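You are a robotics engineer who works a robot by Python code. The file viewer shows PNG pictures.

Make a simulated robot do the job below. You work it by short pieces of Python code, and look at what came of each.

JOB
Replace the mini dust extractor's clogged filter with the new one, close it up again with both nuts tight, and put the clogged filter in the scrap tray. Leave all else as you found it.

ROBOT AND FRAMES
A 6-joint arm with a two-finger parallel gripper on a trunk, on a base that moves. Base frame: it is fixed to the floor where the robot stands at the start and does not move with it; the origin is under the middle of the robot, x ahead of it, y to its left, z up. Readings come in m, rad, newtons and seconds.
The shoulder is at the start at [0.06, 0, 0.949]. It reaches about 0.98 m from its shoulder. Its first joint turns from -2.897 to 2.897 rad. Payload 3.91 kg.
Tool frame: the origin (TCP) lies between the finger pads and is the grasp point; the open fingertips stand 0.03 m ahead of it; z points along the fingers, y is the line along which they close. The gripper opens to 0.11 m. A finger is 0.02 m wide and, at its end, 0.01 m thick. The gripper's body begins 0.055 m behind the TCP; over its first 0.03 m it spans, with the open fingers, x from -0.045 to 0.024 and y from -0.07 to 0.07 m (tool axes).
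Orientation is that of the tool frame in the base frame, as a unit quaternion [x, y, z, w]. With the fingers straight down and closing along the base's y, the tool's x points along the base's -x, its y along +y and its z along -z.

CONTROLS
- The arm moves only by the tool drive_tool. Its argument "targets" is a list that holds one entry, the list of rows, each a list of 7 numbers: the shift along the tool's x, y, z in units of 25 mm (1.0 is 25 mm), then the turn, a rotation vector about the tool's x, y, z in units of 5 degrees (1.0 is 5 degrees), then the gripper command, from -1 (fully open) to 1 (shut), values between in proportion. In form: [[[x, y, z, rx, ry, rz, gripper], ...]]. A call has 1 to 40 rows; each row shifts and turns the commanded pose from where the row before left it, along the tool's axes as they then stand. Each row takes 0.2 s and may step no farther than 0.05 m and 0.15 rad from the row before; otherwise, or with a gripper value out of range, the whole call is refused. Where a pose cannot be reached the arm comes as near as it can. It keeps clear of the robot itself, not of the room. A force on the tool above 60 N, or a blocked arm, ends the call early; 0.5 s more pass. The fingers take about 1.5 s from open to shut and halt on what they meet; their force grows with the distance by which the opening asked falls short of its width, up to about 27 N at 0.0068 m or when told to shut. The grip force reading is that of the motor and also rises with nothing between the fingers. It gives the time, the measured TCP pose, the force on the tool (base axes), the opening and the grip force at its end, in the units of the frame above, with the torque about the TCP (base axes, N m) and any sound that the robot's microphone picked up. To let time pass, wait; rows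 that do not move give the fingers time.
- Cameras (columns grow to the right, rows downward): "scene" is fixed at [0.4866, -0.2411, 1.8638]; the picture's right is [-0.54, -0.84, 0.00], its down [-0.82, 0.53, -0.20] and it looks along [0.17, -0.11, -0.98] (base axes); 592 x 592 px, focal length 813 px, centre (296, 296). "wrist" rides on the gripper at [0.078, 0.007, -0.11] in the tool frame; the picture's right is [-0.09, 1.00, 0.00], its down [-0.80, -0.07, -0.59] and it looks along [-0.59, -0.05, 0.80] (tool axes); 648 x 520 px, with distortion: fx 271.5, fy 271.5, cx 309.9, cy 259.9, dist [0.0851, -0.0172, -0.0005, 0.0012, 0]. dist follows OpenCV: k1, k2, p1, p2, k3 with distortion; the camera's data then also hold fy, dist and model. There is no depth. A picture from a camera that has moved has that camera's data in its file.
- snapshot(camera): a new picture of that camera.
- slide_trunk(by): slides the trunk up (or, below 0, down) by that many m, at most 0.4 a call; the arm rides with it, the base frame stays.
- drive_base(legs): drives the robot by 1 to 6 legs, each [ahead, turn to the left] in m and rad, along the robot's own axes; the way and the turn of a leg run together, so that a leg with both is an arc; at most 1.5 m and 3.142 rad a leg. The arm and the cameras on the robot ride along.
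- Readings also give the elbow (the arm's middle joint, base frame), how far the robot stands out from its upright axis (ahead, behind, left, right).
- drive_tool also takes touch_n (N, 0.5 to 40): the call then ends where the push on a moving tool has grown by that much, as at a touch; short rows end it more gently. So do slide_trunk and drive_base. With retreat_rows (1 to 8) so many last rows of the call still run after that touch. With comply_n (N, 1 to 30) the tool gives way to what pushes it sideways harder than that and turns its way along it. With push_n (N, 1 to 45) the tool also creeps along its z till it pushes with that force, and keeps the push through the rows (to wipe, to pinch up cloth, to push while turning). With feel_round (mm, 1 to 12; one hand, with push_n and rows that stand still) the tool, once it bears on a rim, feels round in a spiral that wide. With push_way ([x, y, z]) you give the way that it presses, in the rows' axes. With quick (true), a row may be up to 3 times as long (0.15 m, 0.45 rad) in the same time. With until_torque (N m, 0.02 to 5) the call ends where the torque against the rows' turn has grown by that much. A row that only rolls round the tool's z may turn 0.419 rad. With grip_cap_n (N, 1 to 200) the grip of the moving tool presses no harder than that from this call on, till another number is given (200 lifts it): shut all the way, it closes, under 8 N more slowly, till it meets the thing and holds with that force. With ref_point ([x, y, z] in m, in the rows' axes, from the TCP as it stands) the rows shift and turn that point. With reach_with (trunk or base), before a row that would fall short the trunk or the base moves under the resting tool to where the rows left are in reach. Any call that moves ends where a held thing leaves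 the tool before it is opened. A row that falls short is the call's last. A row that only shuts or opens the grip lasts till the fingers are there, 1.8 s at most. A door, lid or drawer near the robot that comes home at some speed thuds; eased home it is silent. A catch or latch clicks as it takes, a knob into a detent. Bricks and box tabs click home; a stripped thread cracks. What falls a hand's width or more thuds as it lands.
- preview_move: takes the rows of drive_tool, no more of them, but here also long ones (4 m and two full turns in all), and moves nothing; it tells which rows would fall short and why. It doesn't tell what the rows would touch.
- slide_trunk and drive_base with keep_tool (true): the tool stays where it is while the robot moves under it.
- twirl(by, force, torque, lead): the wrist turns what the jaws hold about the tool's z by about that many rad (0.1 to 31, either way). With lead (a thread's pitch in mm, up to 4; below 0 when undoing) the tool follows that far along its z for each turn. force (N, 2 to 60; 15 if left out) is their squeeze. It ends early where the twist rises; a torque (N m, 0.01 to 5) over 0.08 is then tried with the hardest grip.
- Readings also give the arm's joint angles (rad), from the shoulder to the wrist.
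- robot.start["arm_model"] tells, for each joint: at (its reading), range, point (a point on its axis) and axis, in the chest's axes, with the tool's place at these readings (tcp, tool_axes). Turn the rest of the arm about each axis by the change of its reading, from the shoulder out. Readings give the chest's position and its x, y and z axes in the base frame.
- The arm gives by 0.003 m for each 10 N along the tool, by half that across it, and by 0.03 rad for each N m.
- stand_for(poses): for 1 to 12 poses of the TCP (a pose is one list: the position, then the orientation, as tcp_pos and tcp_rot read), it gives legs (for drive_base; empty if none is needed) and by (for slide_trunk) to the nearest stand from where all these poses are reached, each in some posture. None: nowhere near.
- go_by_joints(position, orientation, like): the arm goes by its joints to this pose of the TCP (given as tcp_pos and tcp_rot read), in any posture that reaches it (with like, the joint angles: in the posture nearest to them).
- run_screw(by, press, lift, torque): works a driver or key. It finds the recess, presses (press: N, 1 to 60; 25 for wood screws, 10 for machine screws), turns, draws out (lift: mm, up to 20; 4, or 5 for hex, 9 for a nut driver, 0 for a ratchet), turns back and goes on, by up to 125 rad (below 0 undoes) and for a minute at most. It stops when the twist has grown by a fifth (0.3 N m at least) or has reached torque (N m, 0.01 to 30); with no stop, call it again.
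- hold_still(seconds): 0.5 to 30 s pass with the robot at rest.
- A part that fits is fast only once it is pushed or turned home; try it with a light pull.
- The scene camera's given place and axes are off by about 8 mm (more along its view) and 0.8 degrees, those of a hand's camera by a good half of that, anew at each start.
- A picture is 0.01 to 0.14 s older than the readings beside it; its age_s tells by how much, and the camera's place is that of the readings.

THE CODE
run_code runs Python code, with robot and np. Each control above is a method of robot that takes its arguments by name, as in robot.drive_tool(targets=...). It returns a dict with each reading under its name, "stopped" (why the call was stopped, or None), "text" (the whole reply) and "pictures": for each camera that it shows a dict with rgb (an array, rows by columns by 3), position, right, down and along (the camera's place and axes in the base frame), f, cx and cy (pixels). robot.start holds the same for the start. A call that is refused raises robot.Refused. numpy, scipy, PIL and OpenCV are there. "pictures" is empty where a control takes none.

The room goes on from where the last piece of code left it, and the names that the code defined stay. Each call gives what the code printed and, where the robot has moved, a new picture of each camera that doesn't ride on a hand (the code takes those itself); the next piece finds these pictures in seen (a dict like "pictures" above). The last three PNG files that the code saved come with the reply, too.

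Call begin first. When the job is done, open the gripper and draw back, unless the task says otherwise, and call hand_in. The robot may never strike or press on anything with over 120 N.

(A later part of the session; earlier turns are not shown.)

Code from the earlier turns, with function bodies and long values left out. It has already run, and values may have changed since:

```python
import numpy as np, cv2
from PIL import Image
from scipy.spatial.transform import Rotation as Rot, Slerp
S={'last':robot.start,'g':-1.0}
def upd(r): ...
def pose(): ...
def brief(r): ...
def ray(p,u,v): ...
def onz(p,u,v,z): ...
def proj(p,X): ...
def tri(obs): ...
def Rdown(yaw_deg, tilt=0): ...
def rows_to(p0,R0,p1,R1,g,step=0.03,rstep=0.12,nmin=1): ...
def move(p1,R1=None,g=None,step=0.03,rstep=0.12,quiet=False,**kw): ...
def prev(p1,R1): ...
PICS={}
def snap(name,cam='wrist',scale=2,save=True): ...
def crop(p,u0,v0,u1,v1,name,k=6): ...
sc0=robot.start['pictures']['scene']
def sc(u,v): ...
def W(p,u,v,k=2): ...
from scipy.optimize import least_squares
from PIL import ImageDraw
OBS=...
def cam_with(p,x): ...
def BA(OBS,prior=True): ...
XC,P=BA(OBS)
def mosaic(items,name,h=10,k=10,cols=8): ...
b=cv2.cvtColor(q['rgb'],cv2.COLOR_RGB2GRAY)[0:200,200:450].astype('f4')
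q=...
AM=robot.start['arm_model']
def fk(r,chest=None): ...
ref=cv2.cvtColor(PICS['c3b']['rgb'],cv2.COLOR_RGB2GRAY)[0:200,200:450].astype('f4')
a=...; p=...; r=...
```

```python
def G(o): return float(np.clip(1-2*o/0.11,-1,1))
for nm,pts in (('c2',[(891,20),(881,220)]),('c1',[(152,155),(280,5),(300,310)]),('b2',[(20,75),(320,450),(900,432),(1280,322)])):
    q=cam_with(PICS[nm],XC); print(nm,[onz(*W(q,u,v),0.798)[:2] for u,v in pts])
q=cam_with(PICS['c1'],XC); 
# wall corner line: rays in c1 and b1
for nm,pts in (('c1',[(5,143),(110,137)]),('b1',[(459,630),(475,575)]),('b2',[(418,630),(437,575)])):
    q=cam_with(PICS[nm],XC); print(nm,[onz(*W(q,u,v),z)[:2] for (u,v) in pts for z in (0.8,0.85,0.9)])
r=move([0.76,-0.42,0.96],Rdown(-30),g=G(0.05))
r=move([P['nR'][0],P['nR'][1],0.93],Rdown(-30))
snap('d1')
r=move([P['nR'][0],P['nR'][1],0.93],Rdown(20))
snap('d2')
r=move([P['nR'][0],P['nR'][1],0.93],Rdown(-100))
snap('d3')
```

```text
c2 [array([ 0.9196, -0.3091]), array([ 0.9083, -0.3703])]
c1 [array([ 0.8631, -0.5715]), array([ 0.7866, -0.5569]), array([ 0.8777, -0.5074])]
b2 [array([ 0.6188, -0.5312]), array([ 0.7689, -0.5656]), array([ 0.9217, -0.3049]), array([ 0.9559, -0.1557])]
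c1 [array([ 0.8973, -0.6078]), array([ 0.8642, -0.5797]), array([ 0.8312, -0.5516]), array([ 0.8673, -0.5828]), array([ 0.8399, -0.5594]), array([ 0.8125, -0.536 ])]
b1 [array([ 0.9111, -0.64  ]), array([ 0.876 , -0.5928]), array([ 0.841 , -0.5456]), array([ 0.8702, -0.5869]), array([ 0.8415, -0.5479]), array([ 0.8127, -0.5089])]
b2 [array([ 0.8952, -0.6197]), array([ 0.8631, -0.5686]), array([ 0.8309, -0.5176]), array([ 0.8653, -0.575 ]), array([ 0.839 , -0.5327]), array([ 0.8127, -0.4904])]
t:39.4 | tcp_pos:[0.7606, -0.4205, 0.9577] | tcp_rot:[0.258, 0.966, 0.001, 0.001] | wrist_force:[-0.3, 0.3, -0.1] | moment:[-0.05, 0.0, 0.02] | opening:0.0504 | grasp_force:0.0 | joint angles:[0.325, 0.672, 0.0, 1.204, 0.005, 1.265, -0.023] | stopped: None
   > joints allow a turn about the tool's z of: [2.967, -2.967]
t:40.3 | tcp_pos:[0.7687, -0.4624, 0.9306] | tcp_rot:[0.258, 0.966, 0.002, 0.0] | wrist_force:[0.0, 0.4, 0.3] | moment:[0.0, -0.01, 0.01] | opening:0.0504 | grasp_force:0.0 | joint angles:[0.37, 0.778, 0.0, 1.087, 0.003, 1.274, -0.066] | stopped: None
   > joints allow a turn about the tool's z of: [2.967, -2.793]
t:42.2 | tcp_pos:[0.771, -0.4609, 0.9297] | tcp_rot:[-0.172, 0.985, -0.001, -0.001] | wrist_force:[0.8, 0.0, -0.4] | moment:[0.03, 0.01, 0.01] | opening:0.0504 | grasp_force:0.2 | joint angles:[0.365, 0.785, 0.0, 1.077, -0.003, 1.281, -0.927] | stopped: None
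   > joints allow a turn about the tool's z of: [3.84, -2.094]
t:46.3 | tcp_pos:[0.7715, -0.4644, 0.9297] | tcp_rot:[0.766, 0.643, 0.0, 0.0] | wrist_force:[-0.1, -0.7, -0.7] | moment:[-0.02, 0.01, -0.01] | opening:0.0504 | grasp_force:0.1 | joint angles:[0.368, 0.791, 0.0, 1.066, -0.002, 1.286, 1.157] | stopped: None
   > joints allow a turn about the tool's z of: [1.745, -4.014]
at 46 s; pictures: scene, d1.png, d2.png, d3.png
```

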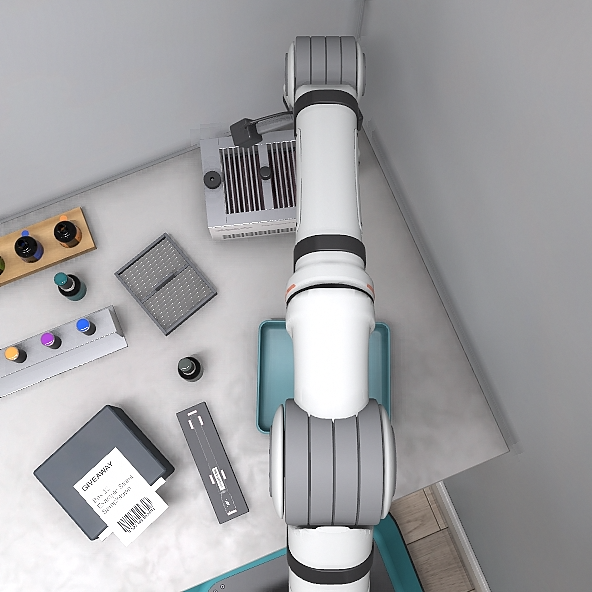

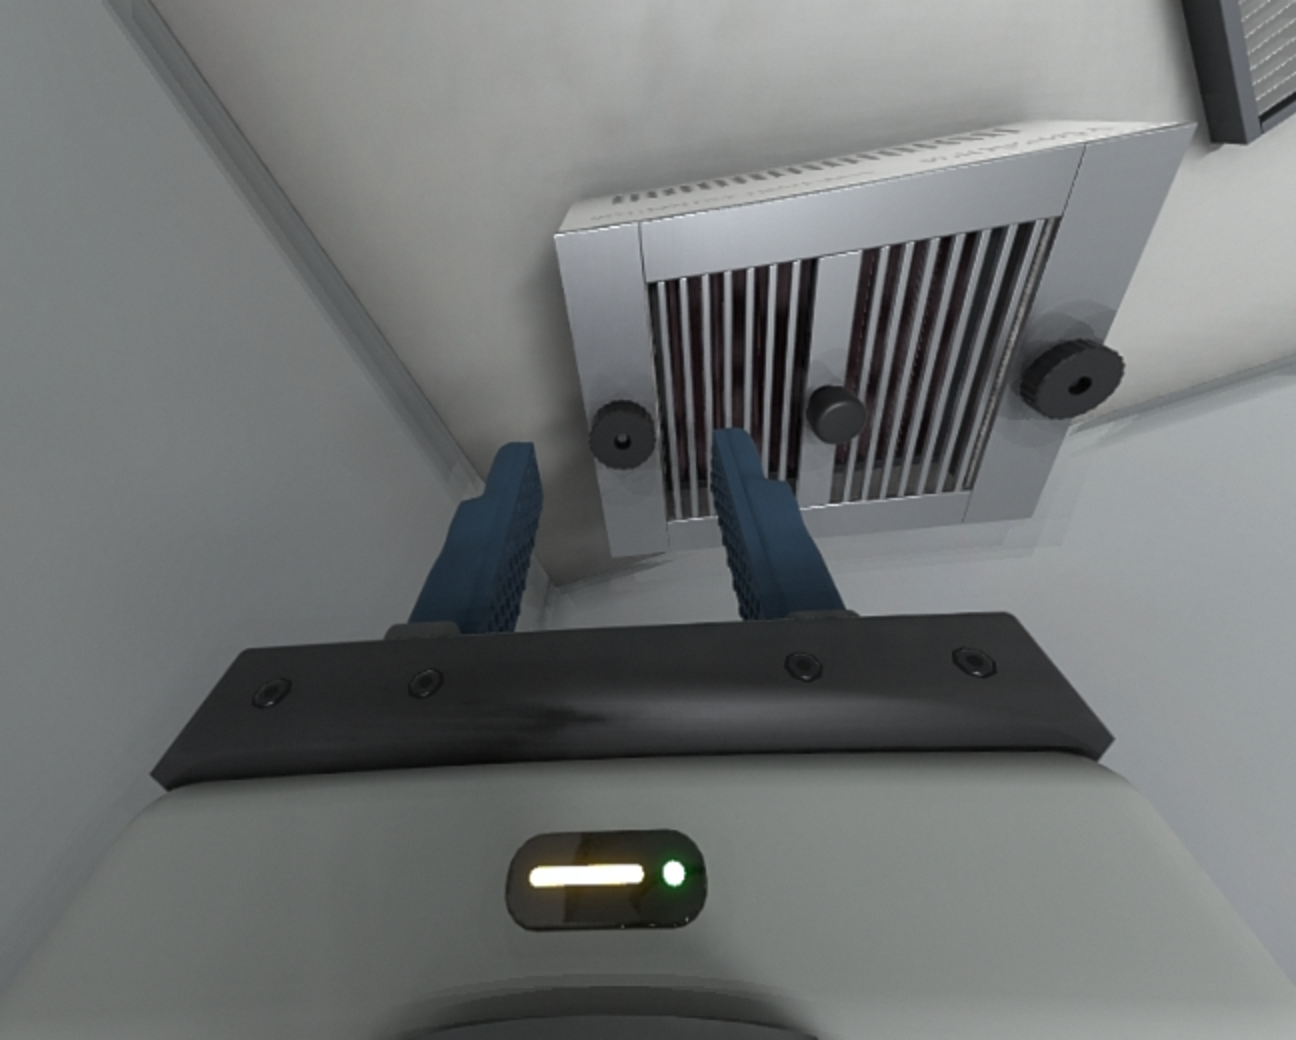

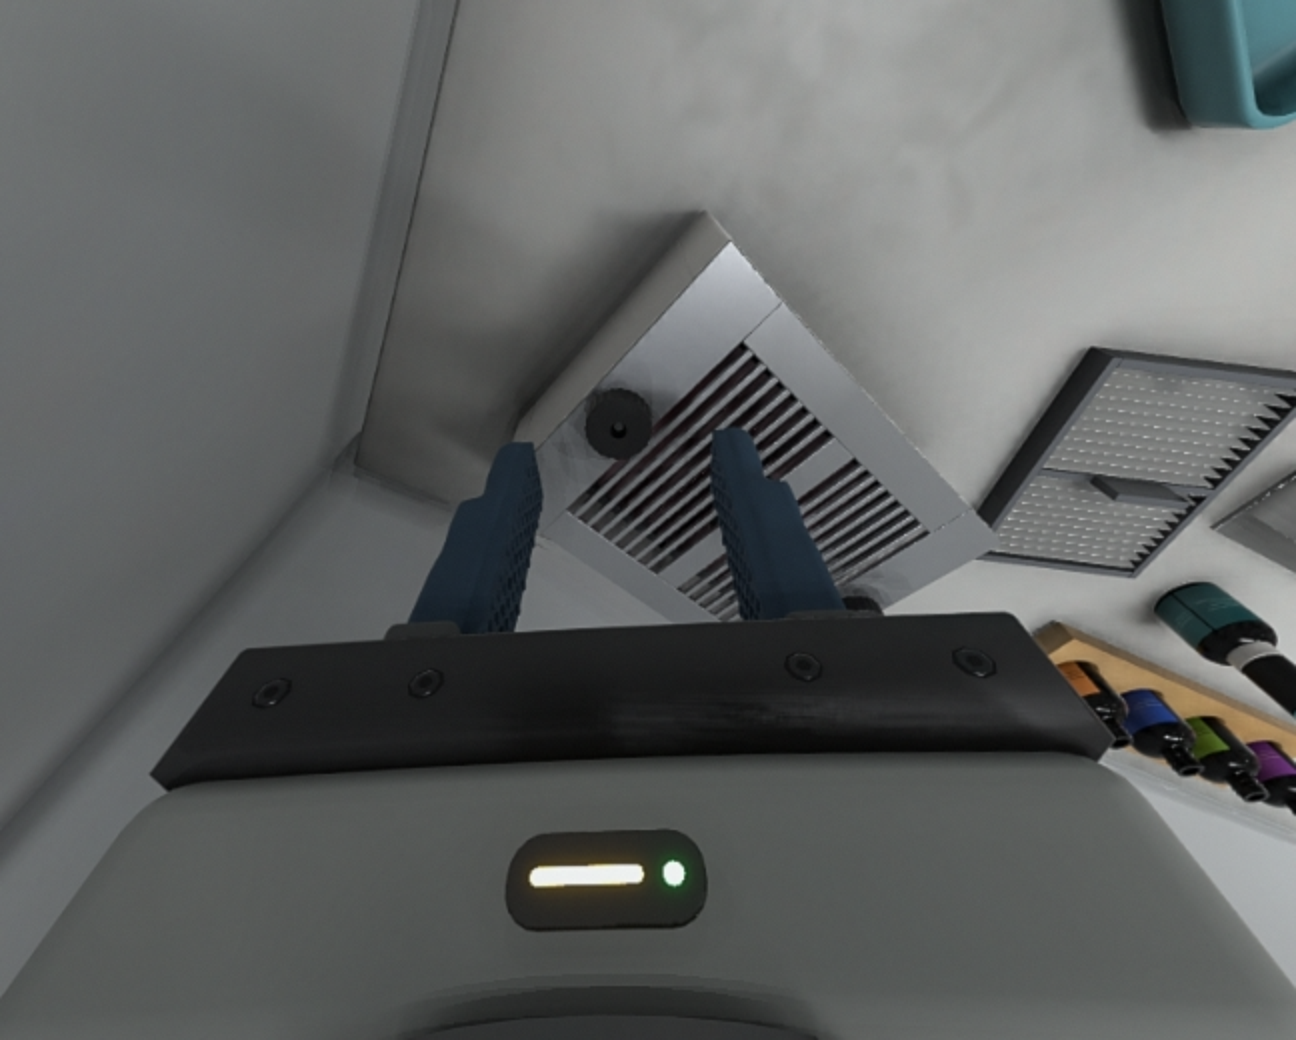

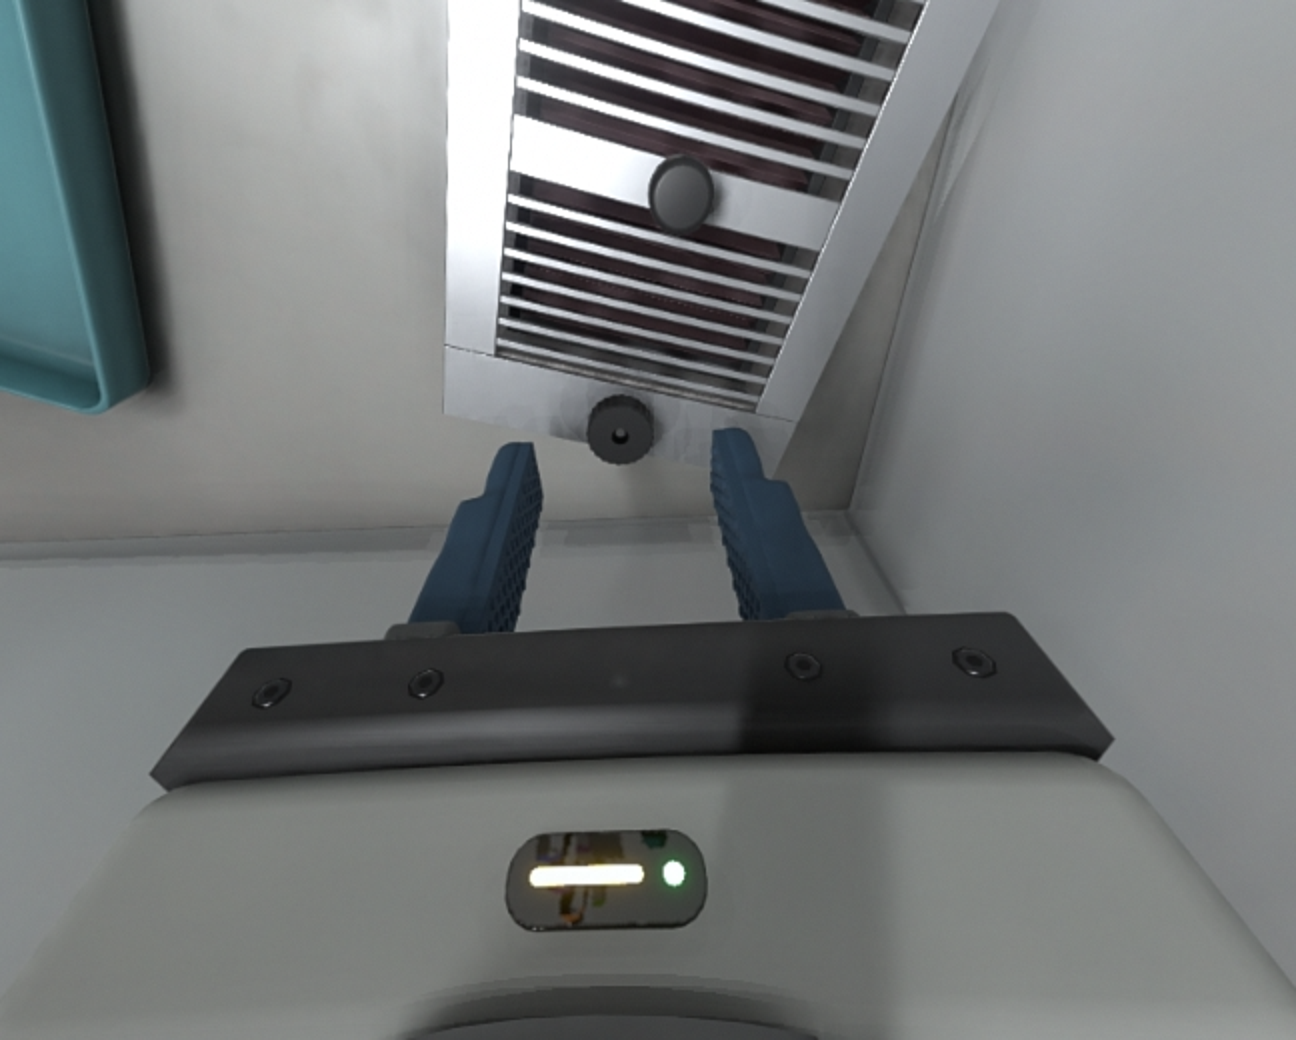

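```python
r=move([0.76,-0.44,0.98],Rdown(-60),quiet=True)
r=move([0.55,-0.235,1.05],Rdown(-23),g=G(0.03),quiet=True)
WC=np.array([0.55,-0.235,1.27])
p0,R0=pose(); rows=[]
for t in np.arange(0,171,8.5):
    R1=Rdown(-23,t); p1=WC+R1.apply([0,0,0.205])
    rows+=rows_to(p0,R0,p1,R1,S['g'],0.049,0.1495); p0,R0=p1,R1
print(len(rows)); print(robot.preview_move(targets=[rows])['text'])
```

```text
21
would fall short: row 10 (row 10: the arm can't take that pose from this posture; short by 0.018 m and 0.087 rad; another posture of the arm reaches the last pose; with reach_with the robot looks for a place from which the rows are in reach)
at 50 s; pictures: scene
```

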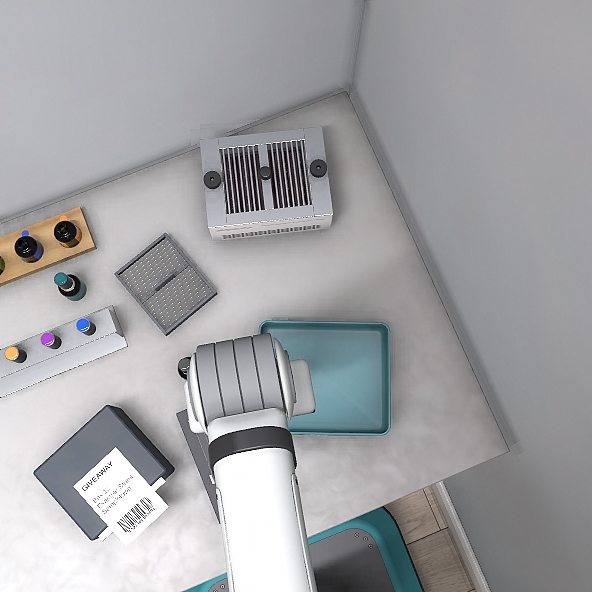

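```python
p0,R0=pose(); rows=[]
for t in np.linspace(0,62,9):
    R1=Rdown(-23,t); p1=WC+R1.apply([0,0,0.205])
    rows+=rows_to(p0,R0,p1,R1,S['g'],0.049,0.1495); p0,R0=p1,R1
r=upd(robot.drive_tool(targets=[rows])); brief(r)
tiles=[]
for roll in (0,30,55,90,-45,-90):
    move(p1,R1*Rot.from_euler('z',roll,degrees=True),quiet=True)
    p=snap('g%d'%roll,'scene',save=False); tp,R=pose()
    c=proj(p,tp+R.apply([0,0,-0.08]))[0]; u0,v0=int(c[0]-130),int(c[1]-130)
    im=Image.fromarray(p['rgb']).crop((u0,v0,u0+260,v0+260)).resize((650,650),Image.BICUBIC); d=ImageDraw.Draw(im)
    side=R1.apply([0,1,0])
    for off,col in((0,'red'),(0.06,'green'),(-0.06,'green'),(0.08,'yellow'),(-0.08,'yellow')):
        L=(proj(p,[tp+R.apply([0,0,z])+off*side for z in (0.03,-0.2)])-[u0,v0])*2.5; d.line(list(L.ravel()),fill=col)
    d.text((5,5),str(roll),fill='red'); tiles.append(np.array(im))
Image.fromarray(np.vstack([np.hstack(tiles[:3]),np.hstack(tiles[3:])])).save('grip.png')
```

```text
t:52.5 | tcp_pos:[0.7159, -0.3041, 1.1772] | tcp_rot:[0.172, 0.84, -0.102, 0.504] | wrist_force:[-0.8, -1.4, -1.1] | moment:[0.04, 0.0, -0.01] | opening:0.03 | grasp_force:0.0 | joint angles:[0.178, -0.079, 0.0, 1.958, -0.054, 0.182, 0.059] | stopped: None
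   > joints allow a turn about the tool's z of: [2.967, -3.142]
at 64 s; pictures: scene, grip.png
```

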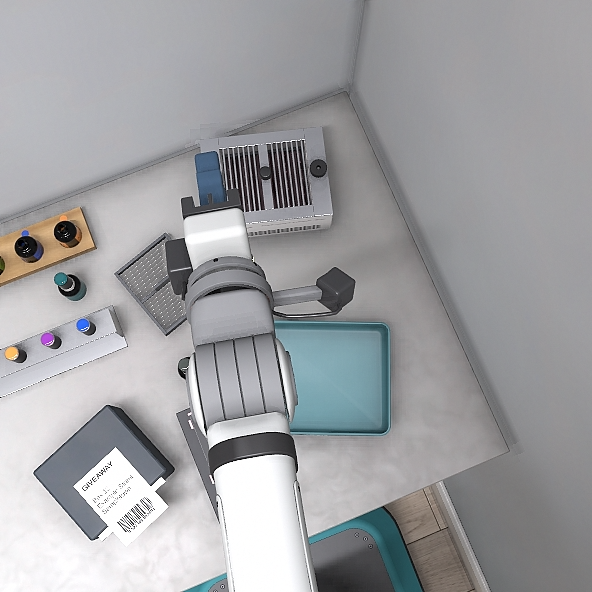

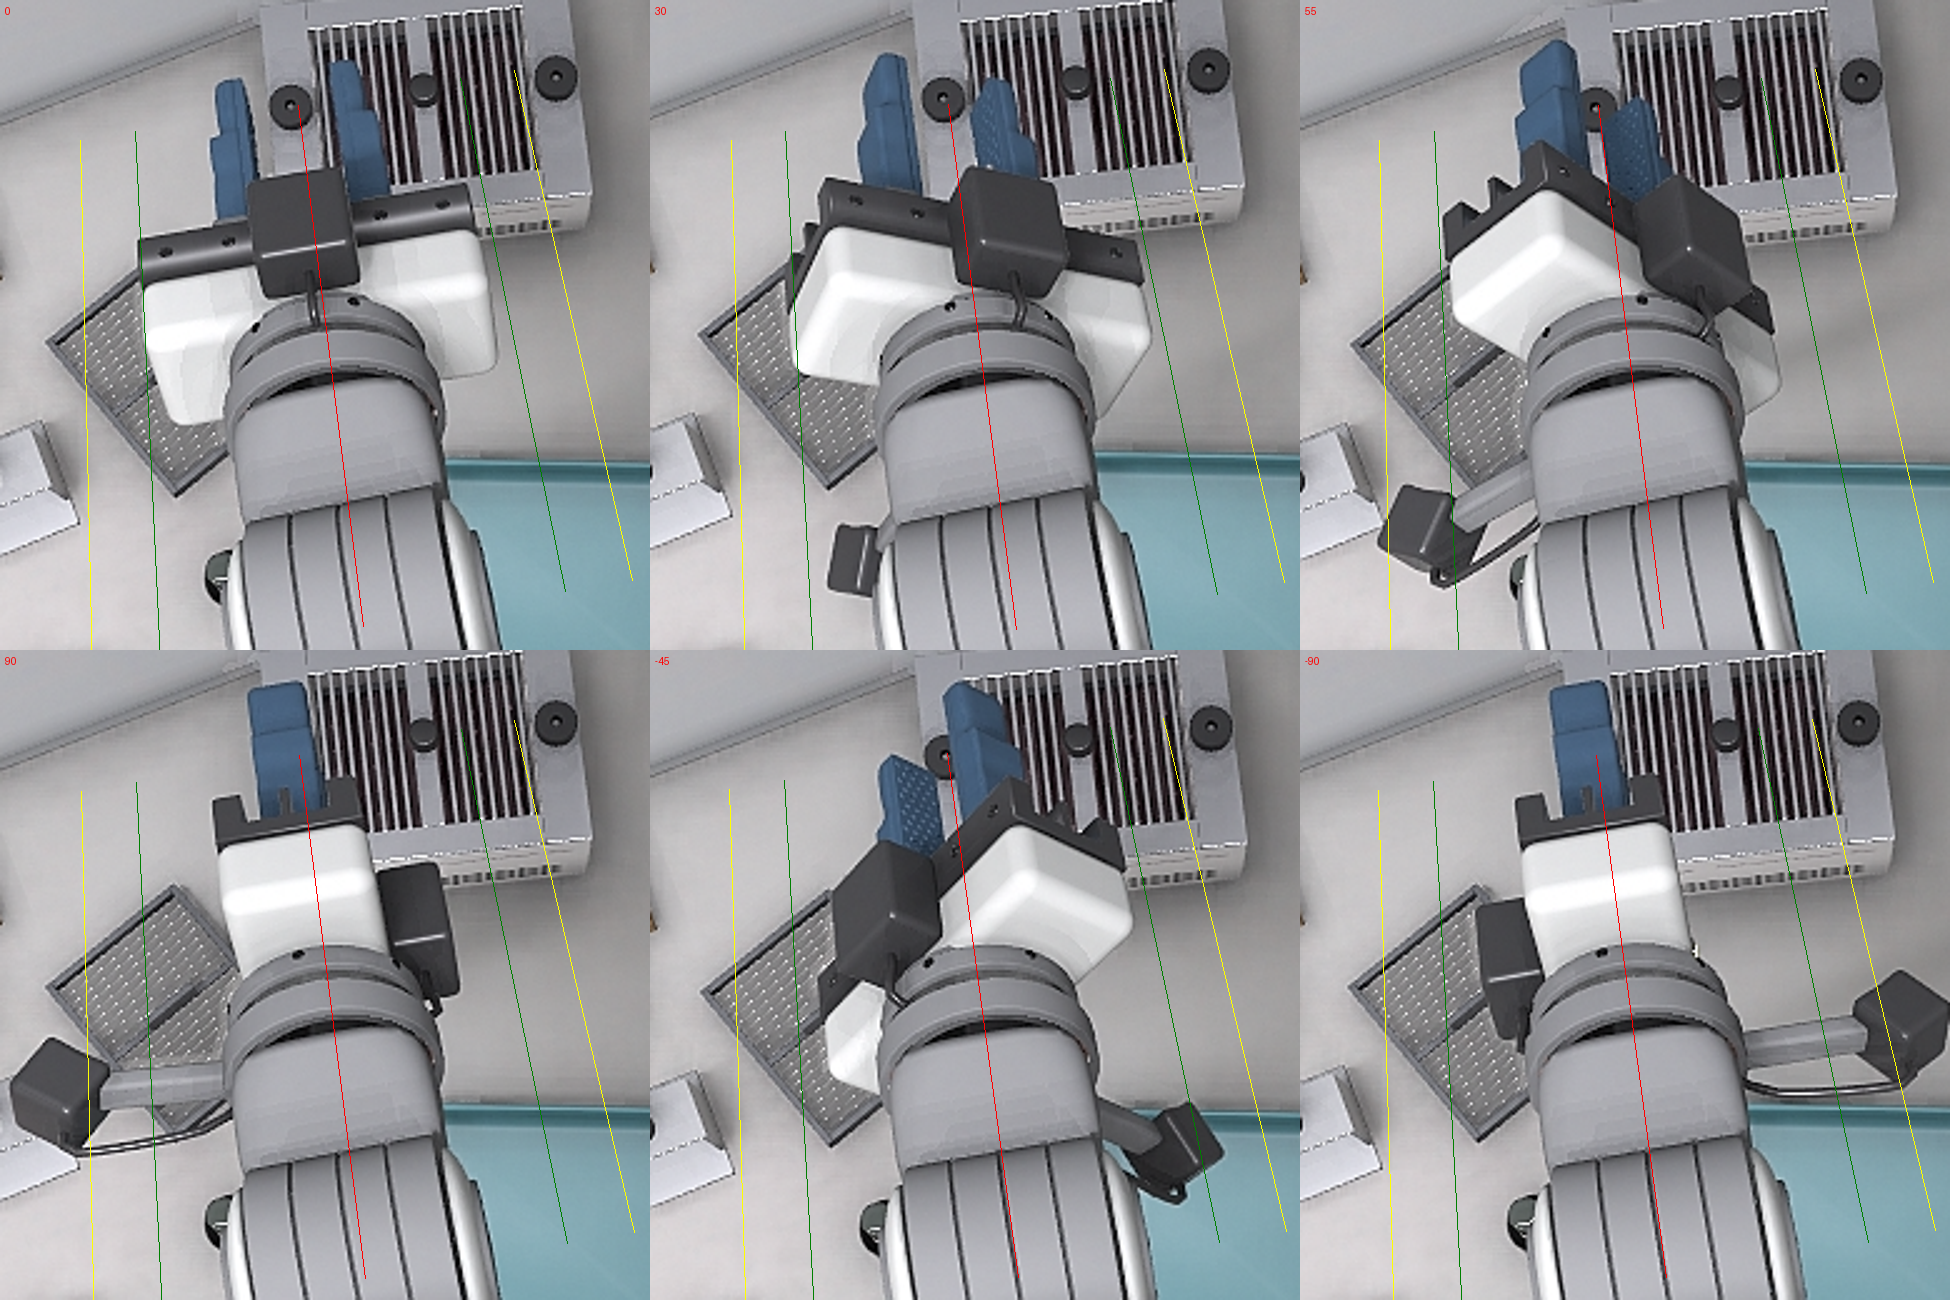

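```python
def heading(R=None):
    if R is None:R=pose()[1]
    x=-R.apply([1,0,0]); return np.degrees(np.arctan2(x[1],x[0]))
move(p1,R1,quiet=True)
r=move([0.6,-0.26,1.08],Rdown(-30))
for by in (-1.0,-2.5,2.5):
    try:
        t0=S['last']['t']; r=upd(robot.twirl(by=by,force=10)); brief(r); print(by,'heading',heading(),'dt',r['t']-t0)
    except robot.Refused as e: print('refused',e); break
```

```text
t:69.3 | tcp_pos:[0.6003, -0.2574, 1.0797] | tcp_rot:[0.261, 0.965, -0.001, -0.002] | wrist_force:[-0.5, -0.3, -1.4] | moment:[-0.01, 0.05, -0.03] | opening:0.03 | grasp_force:0.0 | joint angles:[0.187, 0.056, 0.0, 1.782, -0.003, 1.306, 0.127] | stopped: None
   > joints allow a turn about the tool's z of: [2.793, -3.142]
t:72.4 | tcp_pos:[0.599, -0.2594, 1.0793] | tcp_rot:[0.261, 0.965, 0.002, -0.002] | wrist_force:[-0.6, -0.1, 0.9] | moment:[-0.01, 0.0, 0.01] | opening:0.0002 | grasp_force:21.1 | joint angles:[0.19, 0.058, 0.0, 1.78, 0.002, 1.307, 0.12] | stopped: the jaws are shut, and hold nothing
   > mean force: [0.2, -0.13, 0.04]
   > fingers rolled: 0.0
   > strokes: 0
   > stopped: the jaws are shut, and hold nothing
-1.0 heading -30.268553906804215 dt 3.1000000000000085
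t:74.1 | tcp_pos:[0.599, -0.2594, 1.0793] | tcp_rot:[0.261, 0.965, 0.002, -0.002] | wrist_force:[-0.4, 0.4, -0.4] | moment:[0.0, -0.01, 0.0] | opening:0.0002 | grasp_force:21.0 | joint angles:[0.19, 0.058, 0.0, 1.78, 0.002, 1.307, 0.12] | stopped: the jaws are shut, and hold nothing
   > mean force: [0.17, 0.14, -0.03]
   > fingers rolled: 0.0
   > strokes: 0
   > stopped: the jaws are shut, and hold nothing
-2.5 heading -30.268553906804215 dt 1.6999999999999886
t:75.8 | tcp_pos:[0.599, -0.2594, 1.0794] | tcp_rot:[0.261, 0.965, 0.002, -0.002] | wrist_force:[0.6, -1.2, -0.2] | moment:[0.02, -0.02, -0.01] | opening:0.0002 | grasp_force:21.2 | joint angles:[0.19, 0.058, 0.0, 1.78, 0.002, 1.307, 0.12] | stopped: the jaws are shut, and hold nothing
   > mean force: [-0.04, 0.06, -0.01]
   > fingers rolled: 0.0
   > strokes: 0
   > stopped: the jaws are shut, and hold nothing
2.5 heading -30.268553906804215 dt 1.7000000000000028
at 76 s; pictures: scene
```

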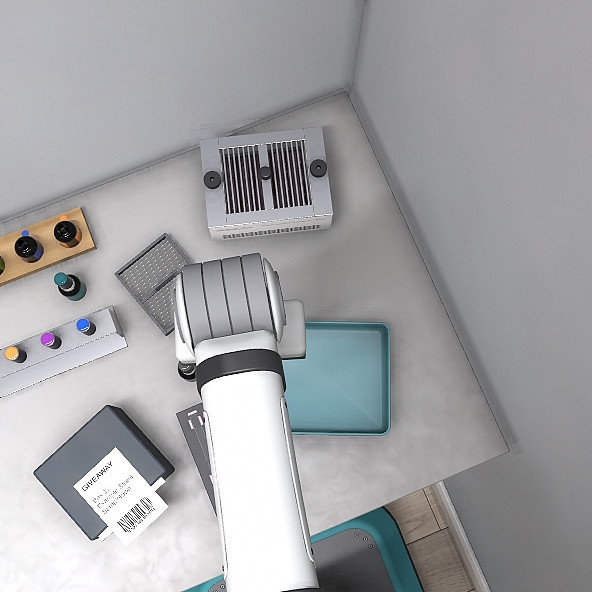

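```python
p=snap('shut',save=False)
def zoom(p,u0,v0,u1,v1,k=8,gamma=0.6,grid=10,marks=(),lines=()):
    a=np.array(Image.fromarray(p['rgb']).crop((u0,v0,u1,v1))).astype(float)/255
    a=(a**gamma); a=(a-a.min())/(a.max()-a.min())
    im=Image.fromarray((a*255).astype('uint8')); im=im.resize((im.width*k,im.height*k),Image.BICUBIC); d=ImageDraw.Draw(im)
    if grid:
        for u in range((u0//grid+1)*grid,u1,grid):
            x=(u-u0+.5)*k; d.line([x,0,x,8],fill='yellow'); d.text((x-8,9),str(u),fill='red')
        for v in range((v0//grid+1)*grid,v1,grid):
            y=(v-v0+.5)*k; d.line([0,y,8,y],fill='yellow'); d.text((10,y-5),str(v),fill='red')
    for (u,v) in marks:
        x=(u-u0+.5)*k;y=(v-v0+.5)*k; d.line([x-5,y,x+5,y],fill='red');d.line([x,y-5,x,y+5],fill='red')
    for L in lines:
        L=(np.array(L)-[u0,v0]+.5)*k; d.line([float(x) for x in L.ravel()],fill=(0,255,0))
    return im
def hcat(ims,name=None):
    H=max(i.height for i in ims); out=Image.new('RGB',(sum(i.width for i in ims),H)); x=0
    for i in ims: out.paste(i,(x,0)); x+=i.width
    if name: out.save(name+'.png')
    return out
def vcat(ims,name=None):
    Wd=max(i.width for i in ims); out=Image.new('RGB',(Wd,sum(i.height for i in ims))); y=0
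    for i in ims: out.paste(i,(0,y)); y+=i.height
    if name: out.save(name+'.png')
    return out
vcat([hcat([zoom(PICS['b1'],190,205,240,265,10),zoom(PICS['b1'],395,200,445,260,10),zoom(PICS['shut'],288,205,338,265,10)]),
      hcat([zoom(PICS['d3'],240,205,290,265,10),zoom(PICS['d3'],340,205,390,265,10)])],'fing')
```

```text
at 76 s; pictures: fing.png
```

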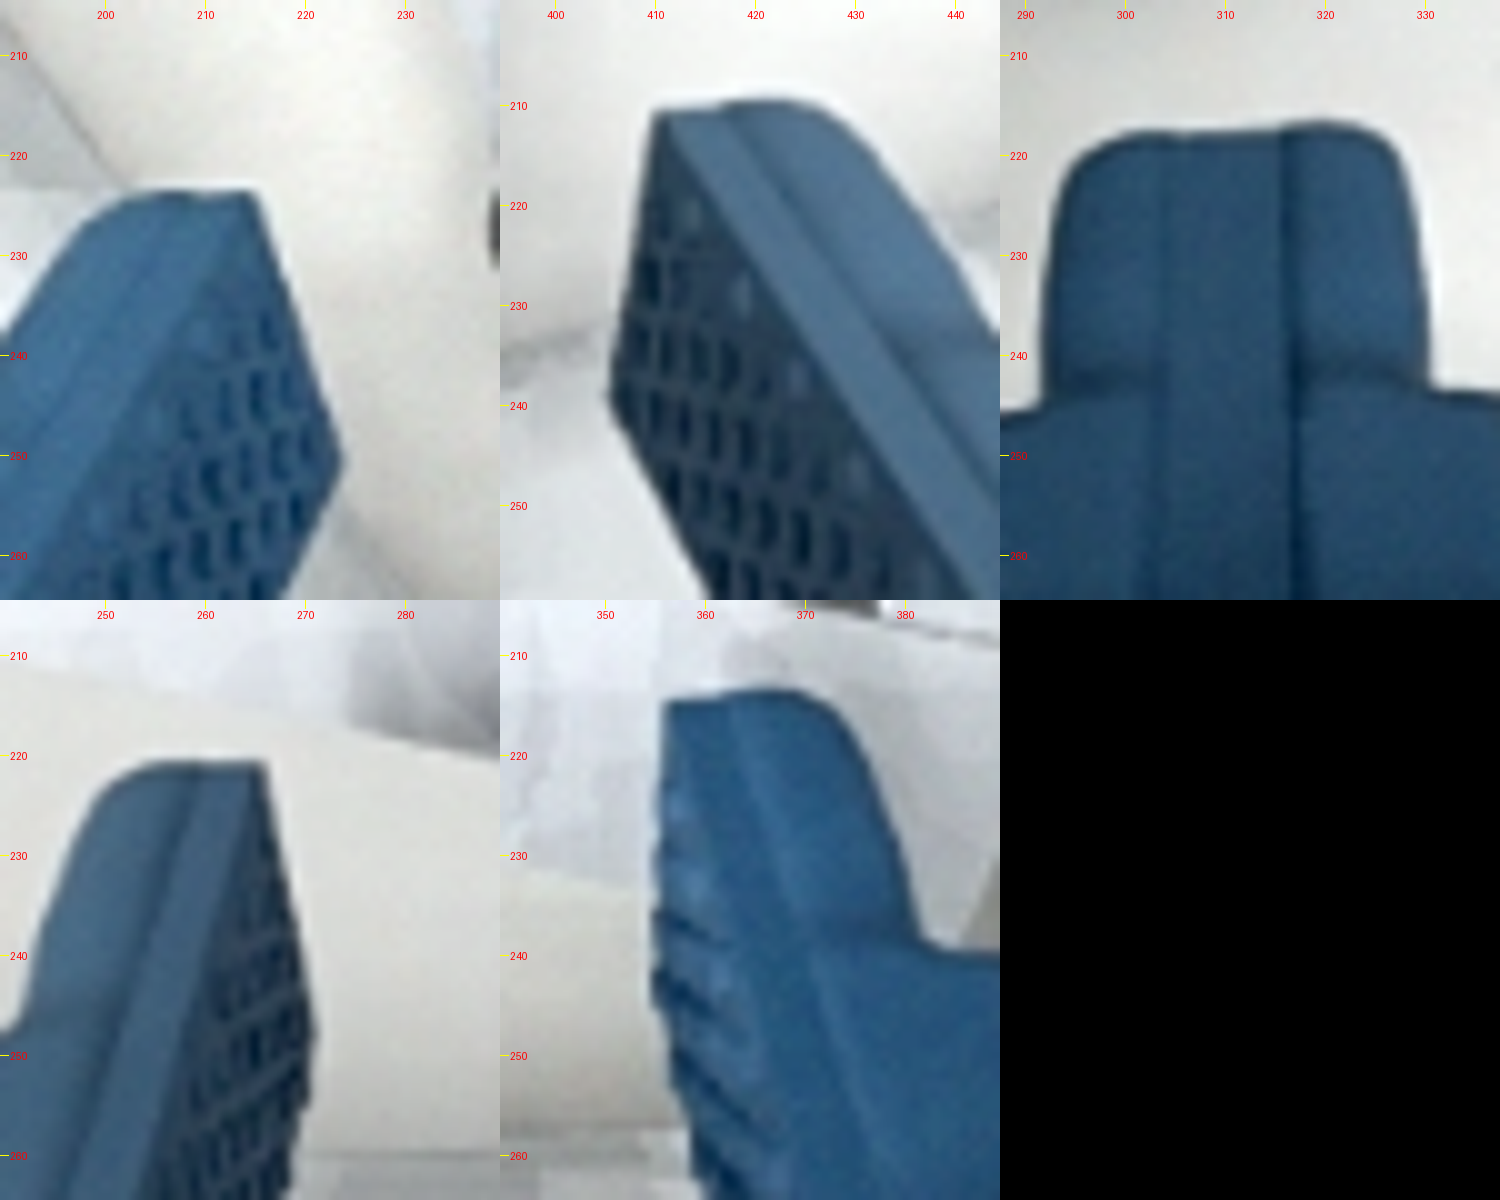

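```python
CN_p=np.array([0.0780,0.0066,-0.1086])
al=np.array([-0.5923,-0.0515,0.8041]); al/=np.linalg.norm(al); ri=np.array([-0.0875,0.9962,-0.0006]); ri-=al*(al@ri); ri/=np.linalg.norm(ri)
CN_R=Rot.from_matrix(np.stack([ri,np.cross(al,ri),al],1))
def toolpose(p):
    tp,R=p['tcp']; Rc=Rot.from_matrix(np.stack([p['right'],p['down'],p['along']],1))*CN_R.inv()
    Rm=R*Rot.from_rotvec((R.inv()*Rc).as_rotvec()/2)
    return (tp+np.array(p['position'])-Rm.apply(CN_p))/2, Rm
INTR={k:PICS['b1'][k] for k in('f','fy','cx','cy','dist')}
def camT(x):
    q=dict(INTR); q['position']=CN_p+x[:3]; q['right'],q['down'],q['along']=(CN_R*Rot.from_rotvec(x[3:6])).as_matrix().T; return q
def camW(p,x=None,d=None):
    if x is None:x=XC
    if d is None:d=p.get('d',np.zeros(6))
    tp,R=toolpose(p); tp=tp+d[:3]; R=R*Rot.from_rotvec(d[3:]); q=camT(x)
    q['position']=tp+R.apply(q['position'])
    for k in('right','down','along'): q[k]=R.apply(q[k])
    q['rgb']=p['rgb']; return q
OBS['b1'].pop('F1'); OBS['b3'].pop('F1')
OBS['b1'].update(iFR=(509,366),iFL=(737,345),iBR=(540,511),iBL=(731,499))
OBS['b2'].update(iFR=(438,284),iFL=(778,253),iBR=(499,504),iBL=(757,485))
OBS['c1'].update(iFR=(638,235),iBR=(401,318),iBL=(526,548),iFL=(706,502))
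OBS['c2'].update(iFL=(585,324),iBL=(829,330),iFR=(586,558),iBR=(767,563))
OBS['d1']=dict(FL=(1195,124),FR=(555,234),BR=(611,557),BL=(1033,516),nL=(1080,384),nR=(622,440),F2=(1247,143),iFR=(647,283),iFL=(1062,216),iBR=(667,521),iBL=(972,491))
OBS['d2']=dict(FR=(731,240),nR=(618,430),F3=(1135,576),iFR=(744,340),iBR=(567,510),iFL=(930,531))
OBS['d3']=dict(FR=(444,413),nR=(620,435),iFR=(495,355),iBR=(756,413))
FING=[(0.1099,-1,1,215.0,223.6),(0.1099,-1,-1,223.9,250.7),(0.1099,1,1,409.7,210.5),(0.1099,1,-1,405.0,239.3),(0.0504,-1,1,266.0,220.5),(0.0504,-1,-1,271.3,247.8),(0.0504,1,1,355.7,214.5),(0.0504,1,-1,354.5,242.8)]
def BA2(OBS,fing=True):
    names=sorted({k for o in OBS.values() for k in o}); ims=list(OBS); n=len(names); m=len(ims)
    X0=[tri([W(PICS[i],*o[nm]) for i,o in OBS.items() if nm in o])[0] for nm in names]
    def res(x):
        out=[]; Pts=x[8:8+3*n].reshape(n,3); D=x[8+3*n:].reshape(m,6)
        for k,i in enumerate(ims):
            q=camW(PICS[i],x[:6],D[k]); o=OBS[i]
            uv=(np.array(list(o.values()))+.5)/2-.5
            out+=list(((proj(q,Pts[[names.index(nm) for nm in o]])-uv)/0.4).ravel())
        q=camT(x[:6])
        for o,sy,sx,u,v in FING: out+=list((proj(q,[sx*(0.01+x[6]),sy*o/2,0.03+x[7]])[0]-[u,v])/(0.3 if fing else 30))
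        out+=[x[6]/0.001,x[7]/0.001]+list(x[:3]/0.004)+list(x[3:6]/0.008)+list((D/([0.0007]*3+[0.0015]*3)).ravel())
        return np.array(out)
    s=least_squares(res,np.r_[np.zeros(8),np.ravel(X0),np.zeros(6*m)],loss='soft_l1',f_scale=2,x_scale=0.001)
    sd=np.sqrt(np.diag(np.linalg.inv(s.jac.T@s.jac)))
    N=2*sum(len(o) for o in OBS.values())
    print('cam',s.x[:8],'sd',sd[:8],'rms px',np.sqrt(np.mean((s.fun[:N]*.4)**2)),'fing',s.fun[N:N+16]*(.3 if fing else 30))
    k=0
    for i,o in OBS.items():
        e=s.fun[k:k+2*len(o)].reshape(-1,2)*.4; k+=2*len(o)
        print(i,s.x[8+3*n:].reshape(m,6)[ims.index(i)],{nm:e[j].round(1).tolist() for j,nm in enumerate(o) if abs(e[j]).max()>0.8})
    P={nm:s.x[8+3*j:11+3*j] for j,nm in enumerate(names)}
    for j,nm in enumerate(names): print(nm,P[nm],sd[8+3*j:11+3*j])
    return s.x[:6],P,dict(zip(ims,s.x[8+3*n:].reshape(m,6)))
_=BA2(OBS,False)
XC,P,D=BA2(OBS)
for i in D: PICS[i]['d']=D[i]
```

```text
cam [ 0.0044 -0.001  -0.0008  0.0013  0.0003 -0.012  -0.      0.    ] sd [0.0007 0.0007 0.0027 0.0021 0.0029 0.0036 0.001  0.001 ] rms px 0.2772440889368393 fing [ 1.3776 -0.277   1.7401  1.0955  0.8144 -0.3787  0.5584  1.367   1.6996
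 -0.3185  1.9461  1.1526  0.2914 -0.3133  0.6548  1.0888]
b1 [-0.0001  0.0005  0.0009 -0.0007 -0.0004  0.0013] {'FL': [0.1, -0.9]}
b2 [ 0.0004 -0.0006  0.0006 -0.0004  0.0005 -0.0009] {}
b3 [-0.0002 -0.0005 -0.0007  0.0012  0.0001 -0.0008] {}
c1 [-0.0004  0.0001 -0.0002  0.      0.0003 -0.0003] {}
c2 [-0.0003 -0.0001 -0.0004  0.0001  0.      0.001 ] {}
c3 [ 0.0003 -0.0003 -0.0001  0.0001  0.     -0.0003] {'FL': [-0.2, 0.8]}
d1 [-0.0002  0.0003 -0.0002  0.0004 -0.0002 -0.0006] {}
d2 [ 0.0003 -0.0001  0.0002 -0.0006 -0.0007  0.0004] {}
d3 [ 0.0002  0.0006 -0.      0.      0.0003 -0.    ] {}
BL [ 0.8895 -0.3593  0.8676] [0.0006 0.0006 0.0026]
BR [ 0.8158 -0.4997  0.8704] [0.0009 0.0007 0.0029]
F1 [ 0.7206 -0.2712  0.8115] [0.0008 0.0008 0.0029]
F2 [ 0.8268 -0.2578  0.8114] [0.0007 0.0007 0.0025]
F3 [ 0.8159 -0.1719  0.8121] [0.001  0.001  0.0026]
FL [ 0.7845 -0.3056  0.8664] [0.0005 0.0006 0.0025]
FR [ 0.7123 -0.4471  0.867 ] [0.0005 0.0005 0.0026]
iBL [ 0.8656 -0.3739  0.8675] [0.0005 0.0005 0.0025]
iBR [ 0.8149 -0.4725  0.868 ] [0.0005 0.0005 0.0026]
iFL [ 0.7872 -0.3341  0.8673] [0.0005 0.0005 0.0025]
iFR [ 0.7367 -0.4326  0.8678] [0.0004 0.0004 0.0026]
nL [ 0.8317 -0.3429  0.8799] [0.0005 0.0005 0.0025]
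nR [ 0.7702 -0.4637  0.8802] [0.0004 0.0005 0.0026]
cam [ 0.0035 -0.0002 -0.0001  0.0014 -0.0005 -0.0123 -0.0006  0.    ] sd [0.0003 0.0004 0.001  0.002  0.0025 0.0013 0.0001 0.0009] rms px 0.27679386840411185 fing [-0.0968  0.0417 -0.0873 -0.0313  0.1209 -0.0472  0.1679  0.16    0.4304
  0.0041  0.4943  0.015  -0.6286  0.0162 -0.1521 -0.0843]
b1 [-0.0002  0.0004  0.0007 -0.0006 -0.0003  0.0014] {'FL': [0.1, -0.8]}
b2 [ 0.0001 -0.0007  0.0006 -0.0004  0.0006 -0.0009] {}
b3 [-0.0002 -0.0007 -0.0007  0.0013  0.     -0.0008] {}
c1 [ 0.0002 -0.0003 -0.0003  0.0003  0.0004 -0.0003] {}
c2 [-0.0004  0.0004 -0.0005  0.0002  0.0001  0.001 ] {}
c3 [ 0.0001 -0.0004 -0.0001  0.0002 -0.     -0.0002] {'FL': [-0.2, 0.8]}
d1 [-0.0004  0.0005 -0.      0.0003 -0.0002 -0.0006] {}
d2 [ 0.0006 -0.0003  0.0003 -0.0006 -0.0008  0.0004] {}
d3 [ 0.0001  0.0015 -0.0001  0.0001  0.0004  0.    ] {}
BL [ 0.8894 -0.3593  0.8678] [0.0006 0.0004 0.0012]
BR [ 0.816  -0.4991  0.8707] [0.0009 0.0006 0.0017]
F1 [ 0.7213 -0.2715  0.812 ] [0.0006 0.0005 0.0017]
F2 [ 0.8271 -0.2583  0.8117] [0.0005 0.0005 0.0012]
F3 [ 0.8163 -0.1727  0.8123] [0.0006 0.0007 0.0013]
FL [ 0.7849 -0.3058  0.8665] [0.0004 0.0004 0.0011]
FR [ 0.713  -0.4467  0.8672] [0.0003 0.0004 0.0011]
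iBL [ 0.8656 -0.3738  0.8677] [0.0005 0.0004 0.0011]
iBR [ 0.8151 -0.4719  0.8683] [0.0004 0.0004 0.0012]
iFL [ 0.7876 -0.3342  0.8674] [0.0003 0.0004 0.0011]
iFR [ 0.7373 -0.4322  0.868 ] [0.0003 0.0004 0.0011]
nL [ 0.8319 -0.3429  0.88  ] [0.0004 0.0003 0.0011]
nR [ 0.7706 -0.4632  0.8804] [0.0003 0.0004 0.0011]
at 76 s; pictures: none, as the robot has not moved
```

```python
SO=dict(nL=(610,394),nR=(1141,338),FL=(592,636),FR=(1215,570),BL=(552,198),BR=(1160,132),F1=(635,962),F2=(378,663),F3=(122,868))
def camS(x):
    q=dict(sc0); M=np.stack([q['right'],q['down'],q['along']],1); U,_,Vt=np.linalg.svd(M); M=U@Vt@Rot.from_rotvec(x[3:]).as_matrix()
    q['position']=np.array(sc0['position'])+x[:3]; q['right'],q['down'],q['along']=M.T; return q
def res(x):
    q=camS(x); return np.r_[np.ravel([(proj(q,P[n])[0]-sc(*uv)[1:])/0.7 for n,uv in SO.items()]),x[:3]/0.012,x[3:]/0.014]
s=least_squares(res,np.zeros(6),x_scale=0.001); print(s.x,s.fun.round(1)); SC=camS(s.x)
def ortho(q,rgb,z,x0,x1,y0,y1,mm=1.0,grid=0.05):
    xs=np.arange(x1,x0,-mm/1000); ys=np.arange(y1,y0,-mm/1000); X,Y=np.meshgrid(xs,ys,indexing='ij')
    uv=proj(q,np.stack([X.ravel(),Y.ravel(),np.full(X.size,z)],1)).astype('f4').reshape(X.shape+(2,))
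    im=Image.fromarray(cv2.remap(rgb,uv[...,0],uv[...,1],cv2.INTER_CUBIC)); d=ImageDraw.Draw(im)
    if grid:
        for x in np.arange(np.ceil(x0/grid)*grid,x1,grid): v=(x1-x)*1000/mm; d.line([0,v,im.width,v],fill=(255,255,0)); d.text((2,v+1),'%.2f'%x,fill='red')
        for y in np.arange(np.ceil(y0/grid)*grid,y1,grid): u=(y1-y)*1000/mm; d.line([u,0,u,im.height],fill=(255,255,0)); d.text((u+2,2),'%.2f'%y,fill='red')
    return im
ortho(SC,sc0['rgb'],0.80,0.3,1.0,-0.62,0.05,0.6).save('map.png')
print(tri([W(camW(PICS['b1']),781,99),W(camW(PICS['b3']),848,155),W(camW(PICS['d2']),1093,348)]))
print(tri([W(camW(PICS['b3']),797,351),W(camW(PICS['c3']),616,409),W(camW(PICS['c2']),560,216)]))
print('knob',tri([W(camW(PICS['d3']),681,196),W(camW(PICS['d1']),840,419),W(camW(PICS['b3']),636,584),W(camW(PICS['c1']),568,442),W(camW(PICS['c2']),691,482)]))
hcat([zoom(PICS['b3'],225,265,425,310,8,grid=10)],'z1')
```

```text
[-0.0019 -0.0026 -0.0089 -0.0088 -0.0003  0.0125] [ 0.3 -0.   0.7 -0.7 -0.1  0.4 -0.1 -0.4 -0.6  0.2  0.1  1.1 -0.5 -0.5
  0.1 -0.2  0.1  0.1 -0.2 -0.2 -0.7 -0.6 -0.   0.9]
(array([ 0.7216, -0.2718,  0.8007]), [0.0, 0.0007, 0.0007])
(array([ 0.7851, -0.3076,  0.8003]), [0.0006, 0.0006, 0.0008])
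knob (array([ 0.8011, -0.4031,  0.883 ]), [0.0003, 0.0002, 0.0013, 0.0014, 0.0005])
at 76 s; pictures: map.png, z1.png
```

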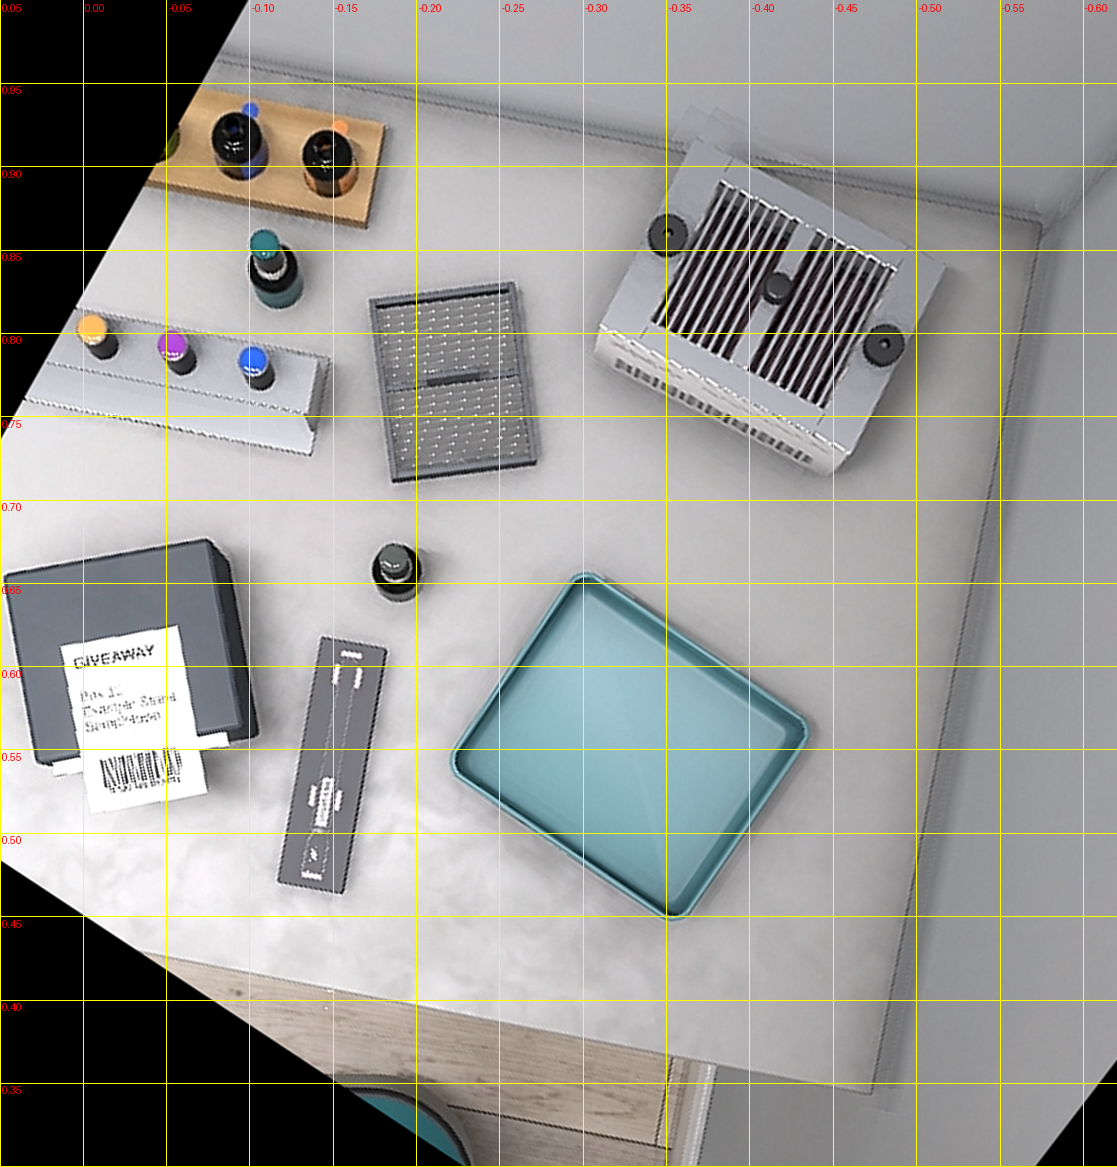

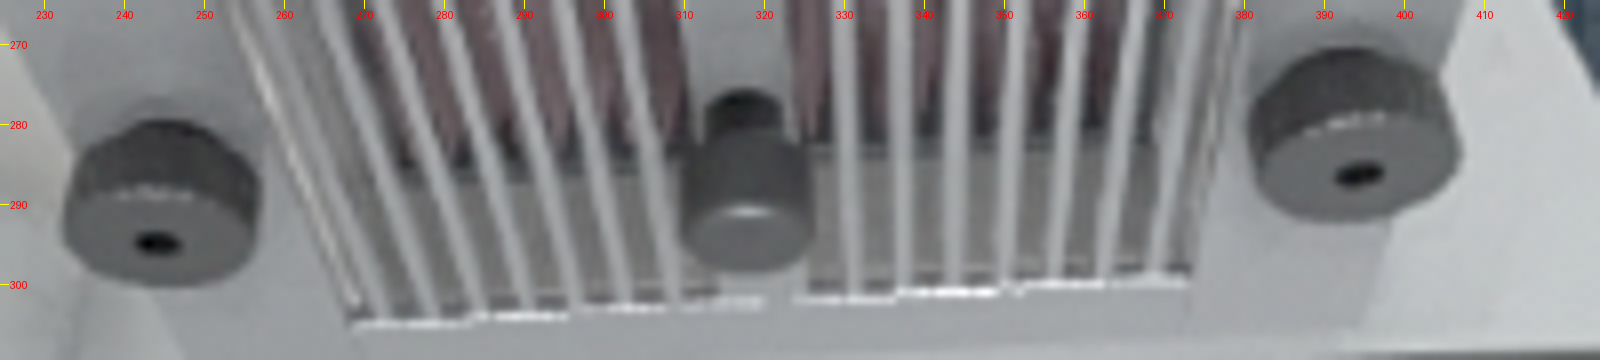

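```python
YAW=-27.0
ex=np.array([np.cos(np.radians(YAW)),np.sin(np.radians(YAW)),0]); ey=np.array([-ex[1],ex[0],0])
def circ(c,r,z=None,n=48):
    a=np.linspace(0,2*np.pi,n+1); c=np.array(c,float)
    return np.stack([c[0]+r*np.cos(a),c[1]+r*np.sin(a),np.full(n+1,c[2] if z is None else z)],1)
def over(q,c,curves,h=26,k=9,gamma=0.6):
    u,v=proj(q,c)[0]; u=int(u);v=int(v)
    return zoom(q,u-h,v-h,u+h,v+h,k,gamma=gamma,lines=[proj(q,x) for x in curves])
def nutcurves(c): return [circ(c,0.010),circ(c,0.002),circ(c,0.010,c[2]-0.008),circ(c,0.006,c[2]-0.0125)]
K=np.array([0.8011,-0.4031,0.884])
def knobcurves(c): return [circ(c,0.0065),circ(c,0.0065,c[2]-0.010),circ(c,0.004,0.8675)]
vcat([hcat([over(camW(PICS[i]),P[n],nutcurves(P[n])) for i,n in(('b3','nL'),('b3','nR'),('d1','nL'),('d3','nR'))]),
      hcat([over(camW(PICS[i]),K,knobcurves(K)) for i in('b3','d1','d3','c1')])],'z1')
ortho(camW(PICS['a1']),PICS['a1']['rgb'],0.80,0.38,0.9,-0.25,0.45,0.6).save('map2.png')
```

```text
at 76 s; pictures: z1.png, map2.png
```

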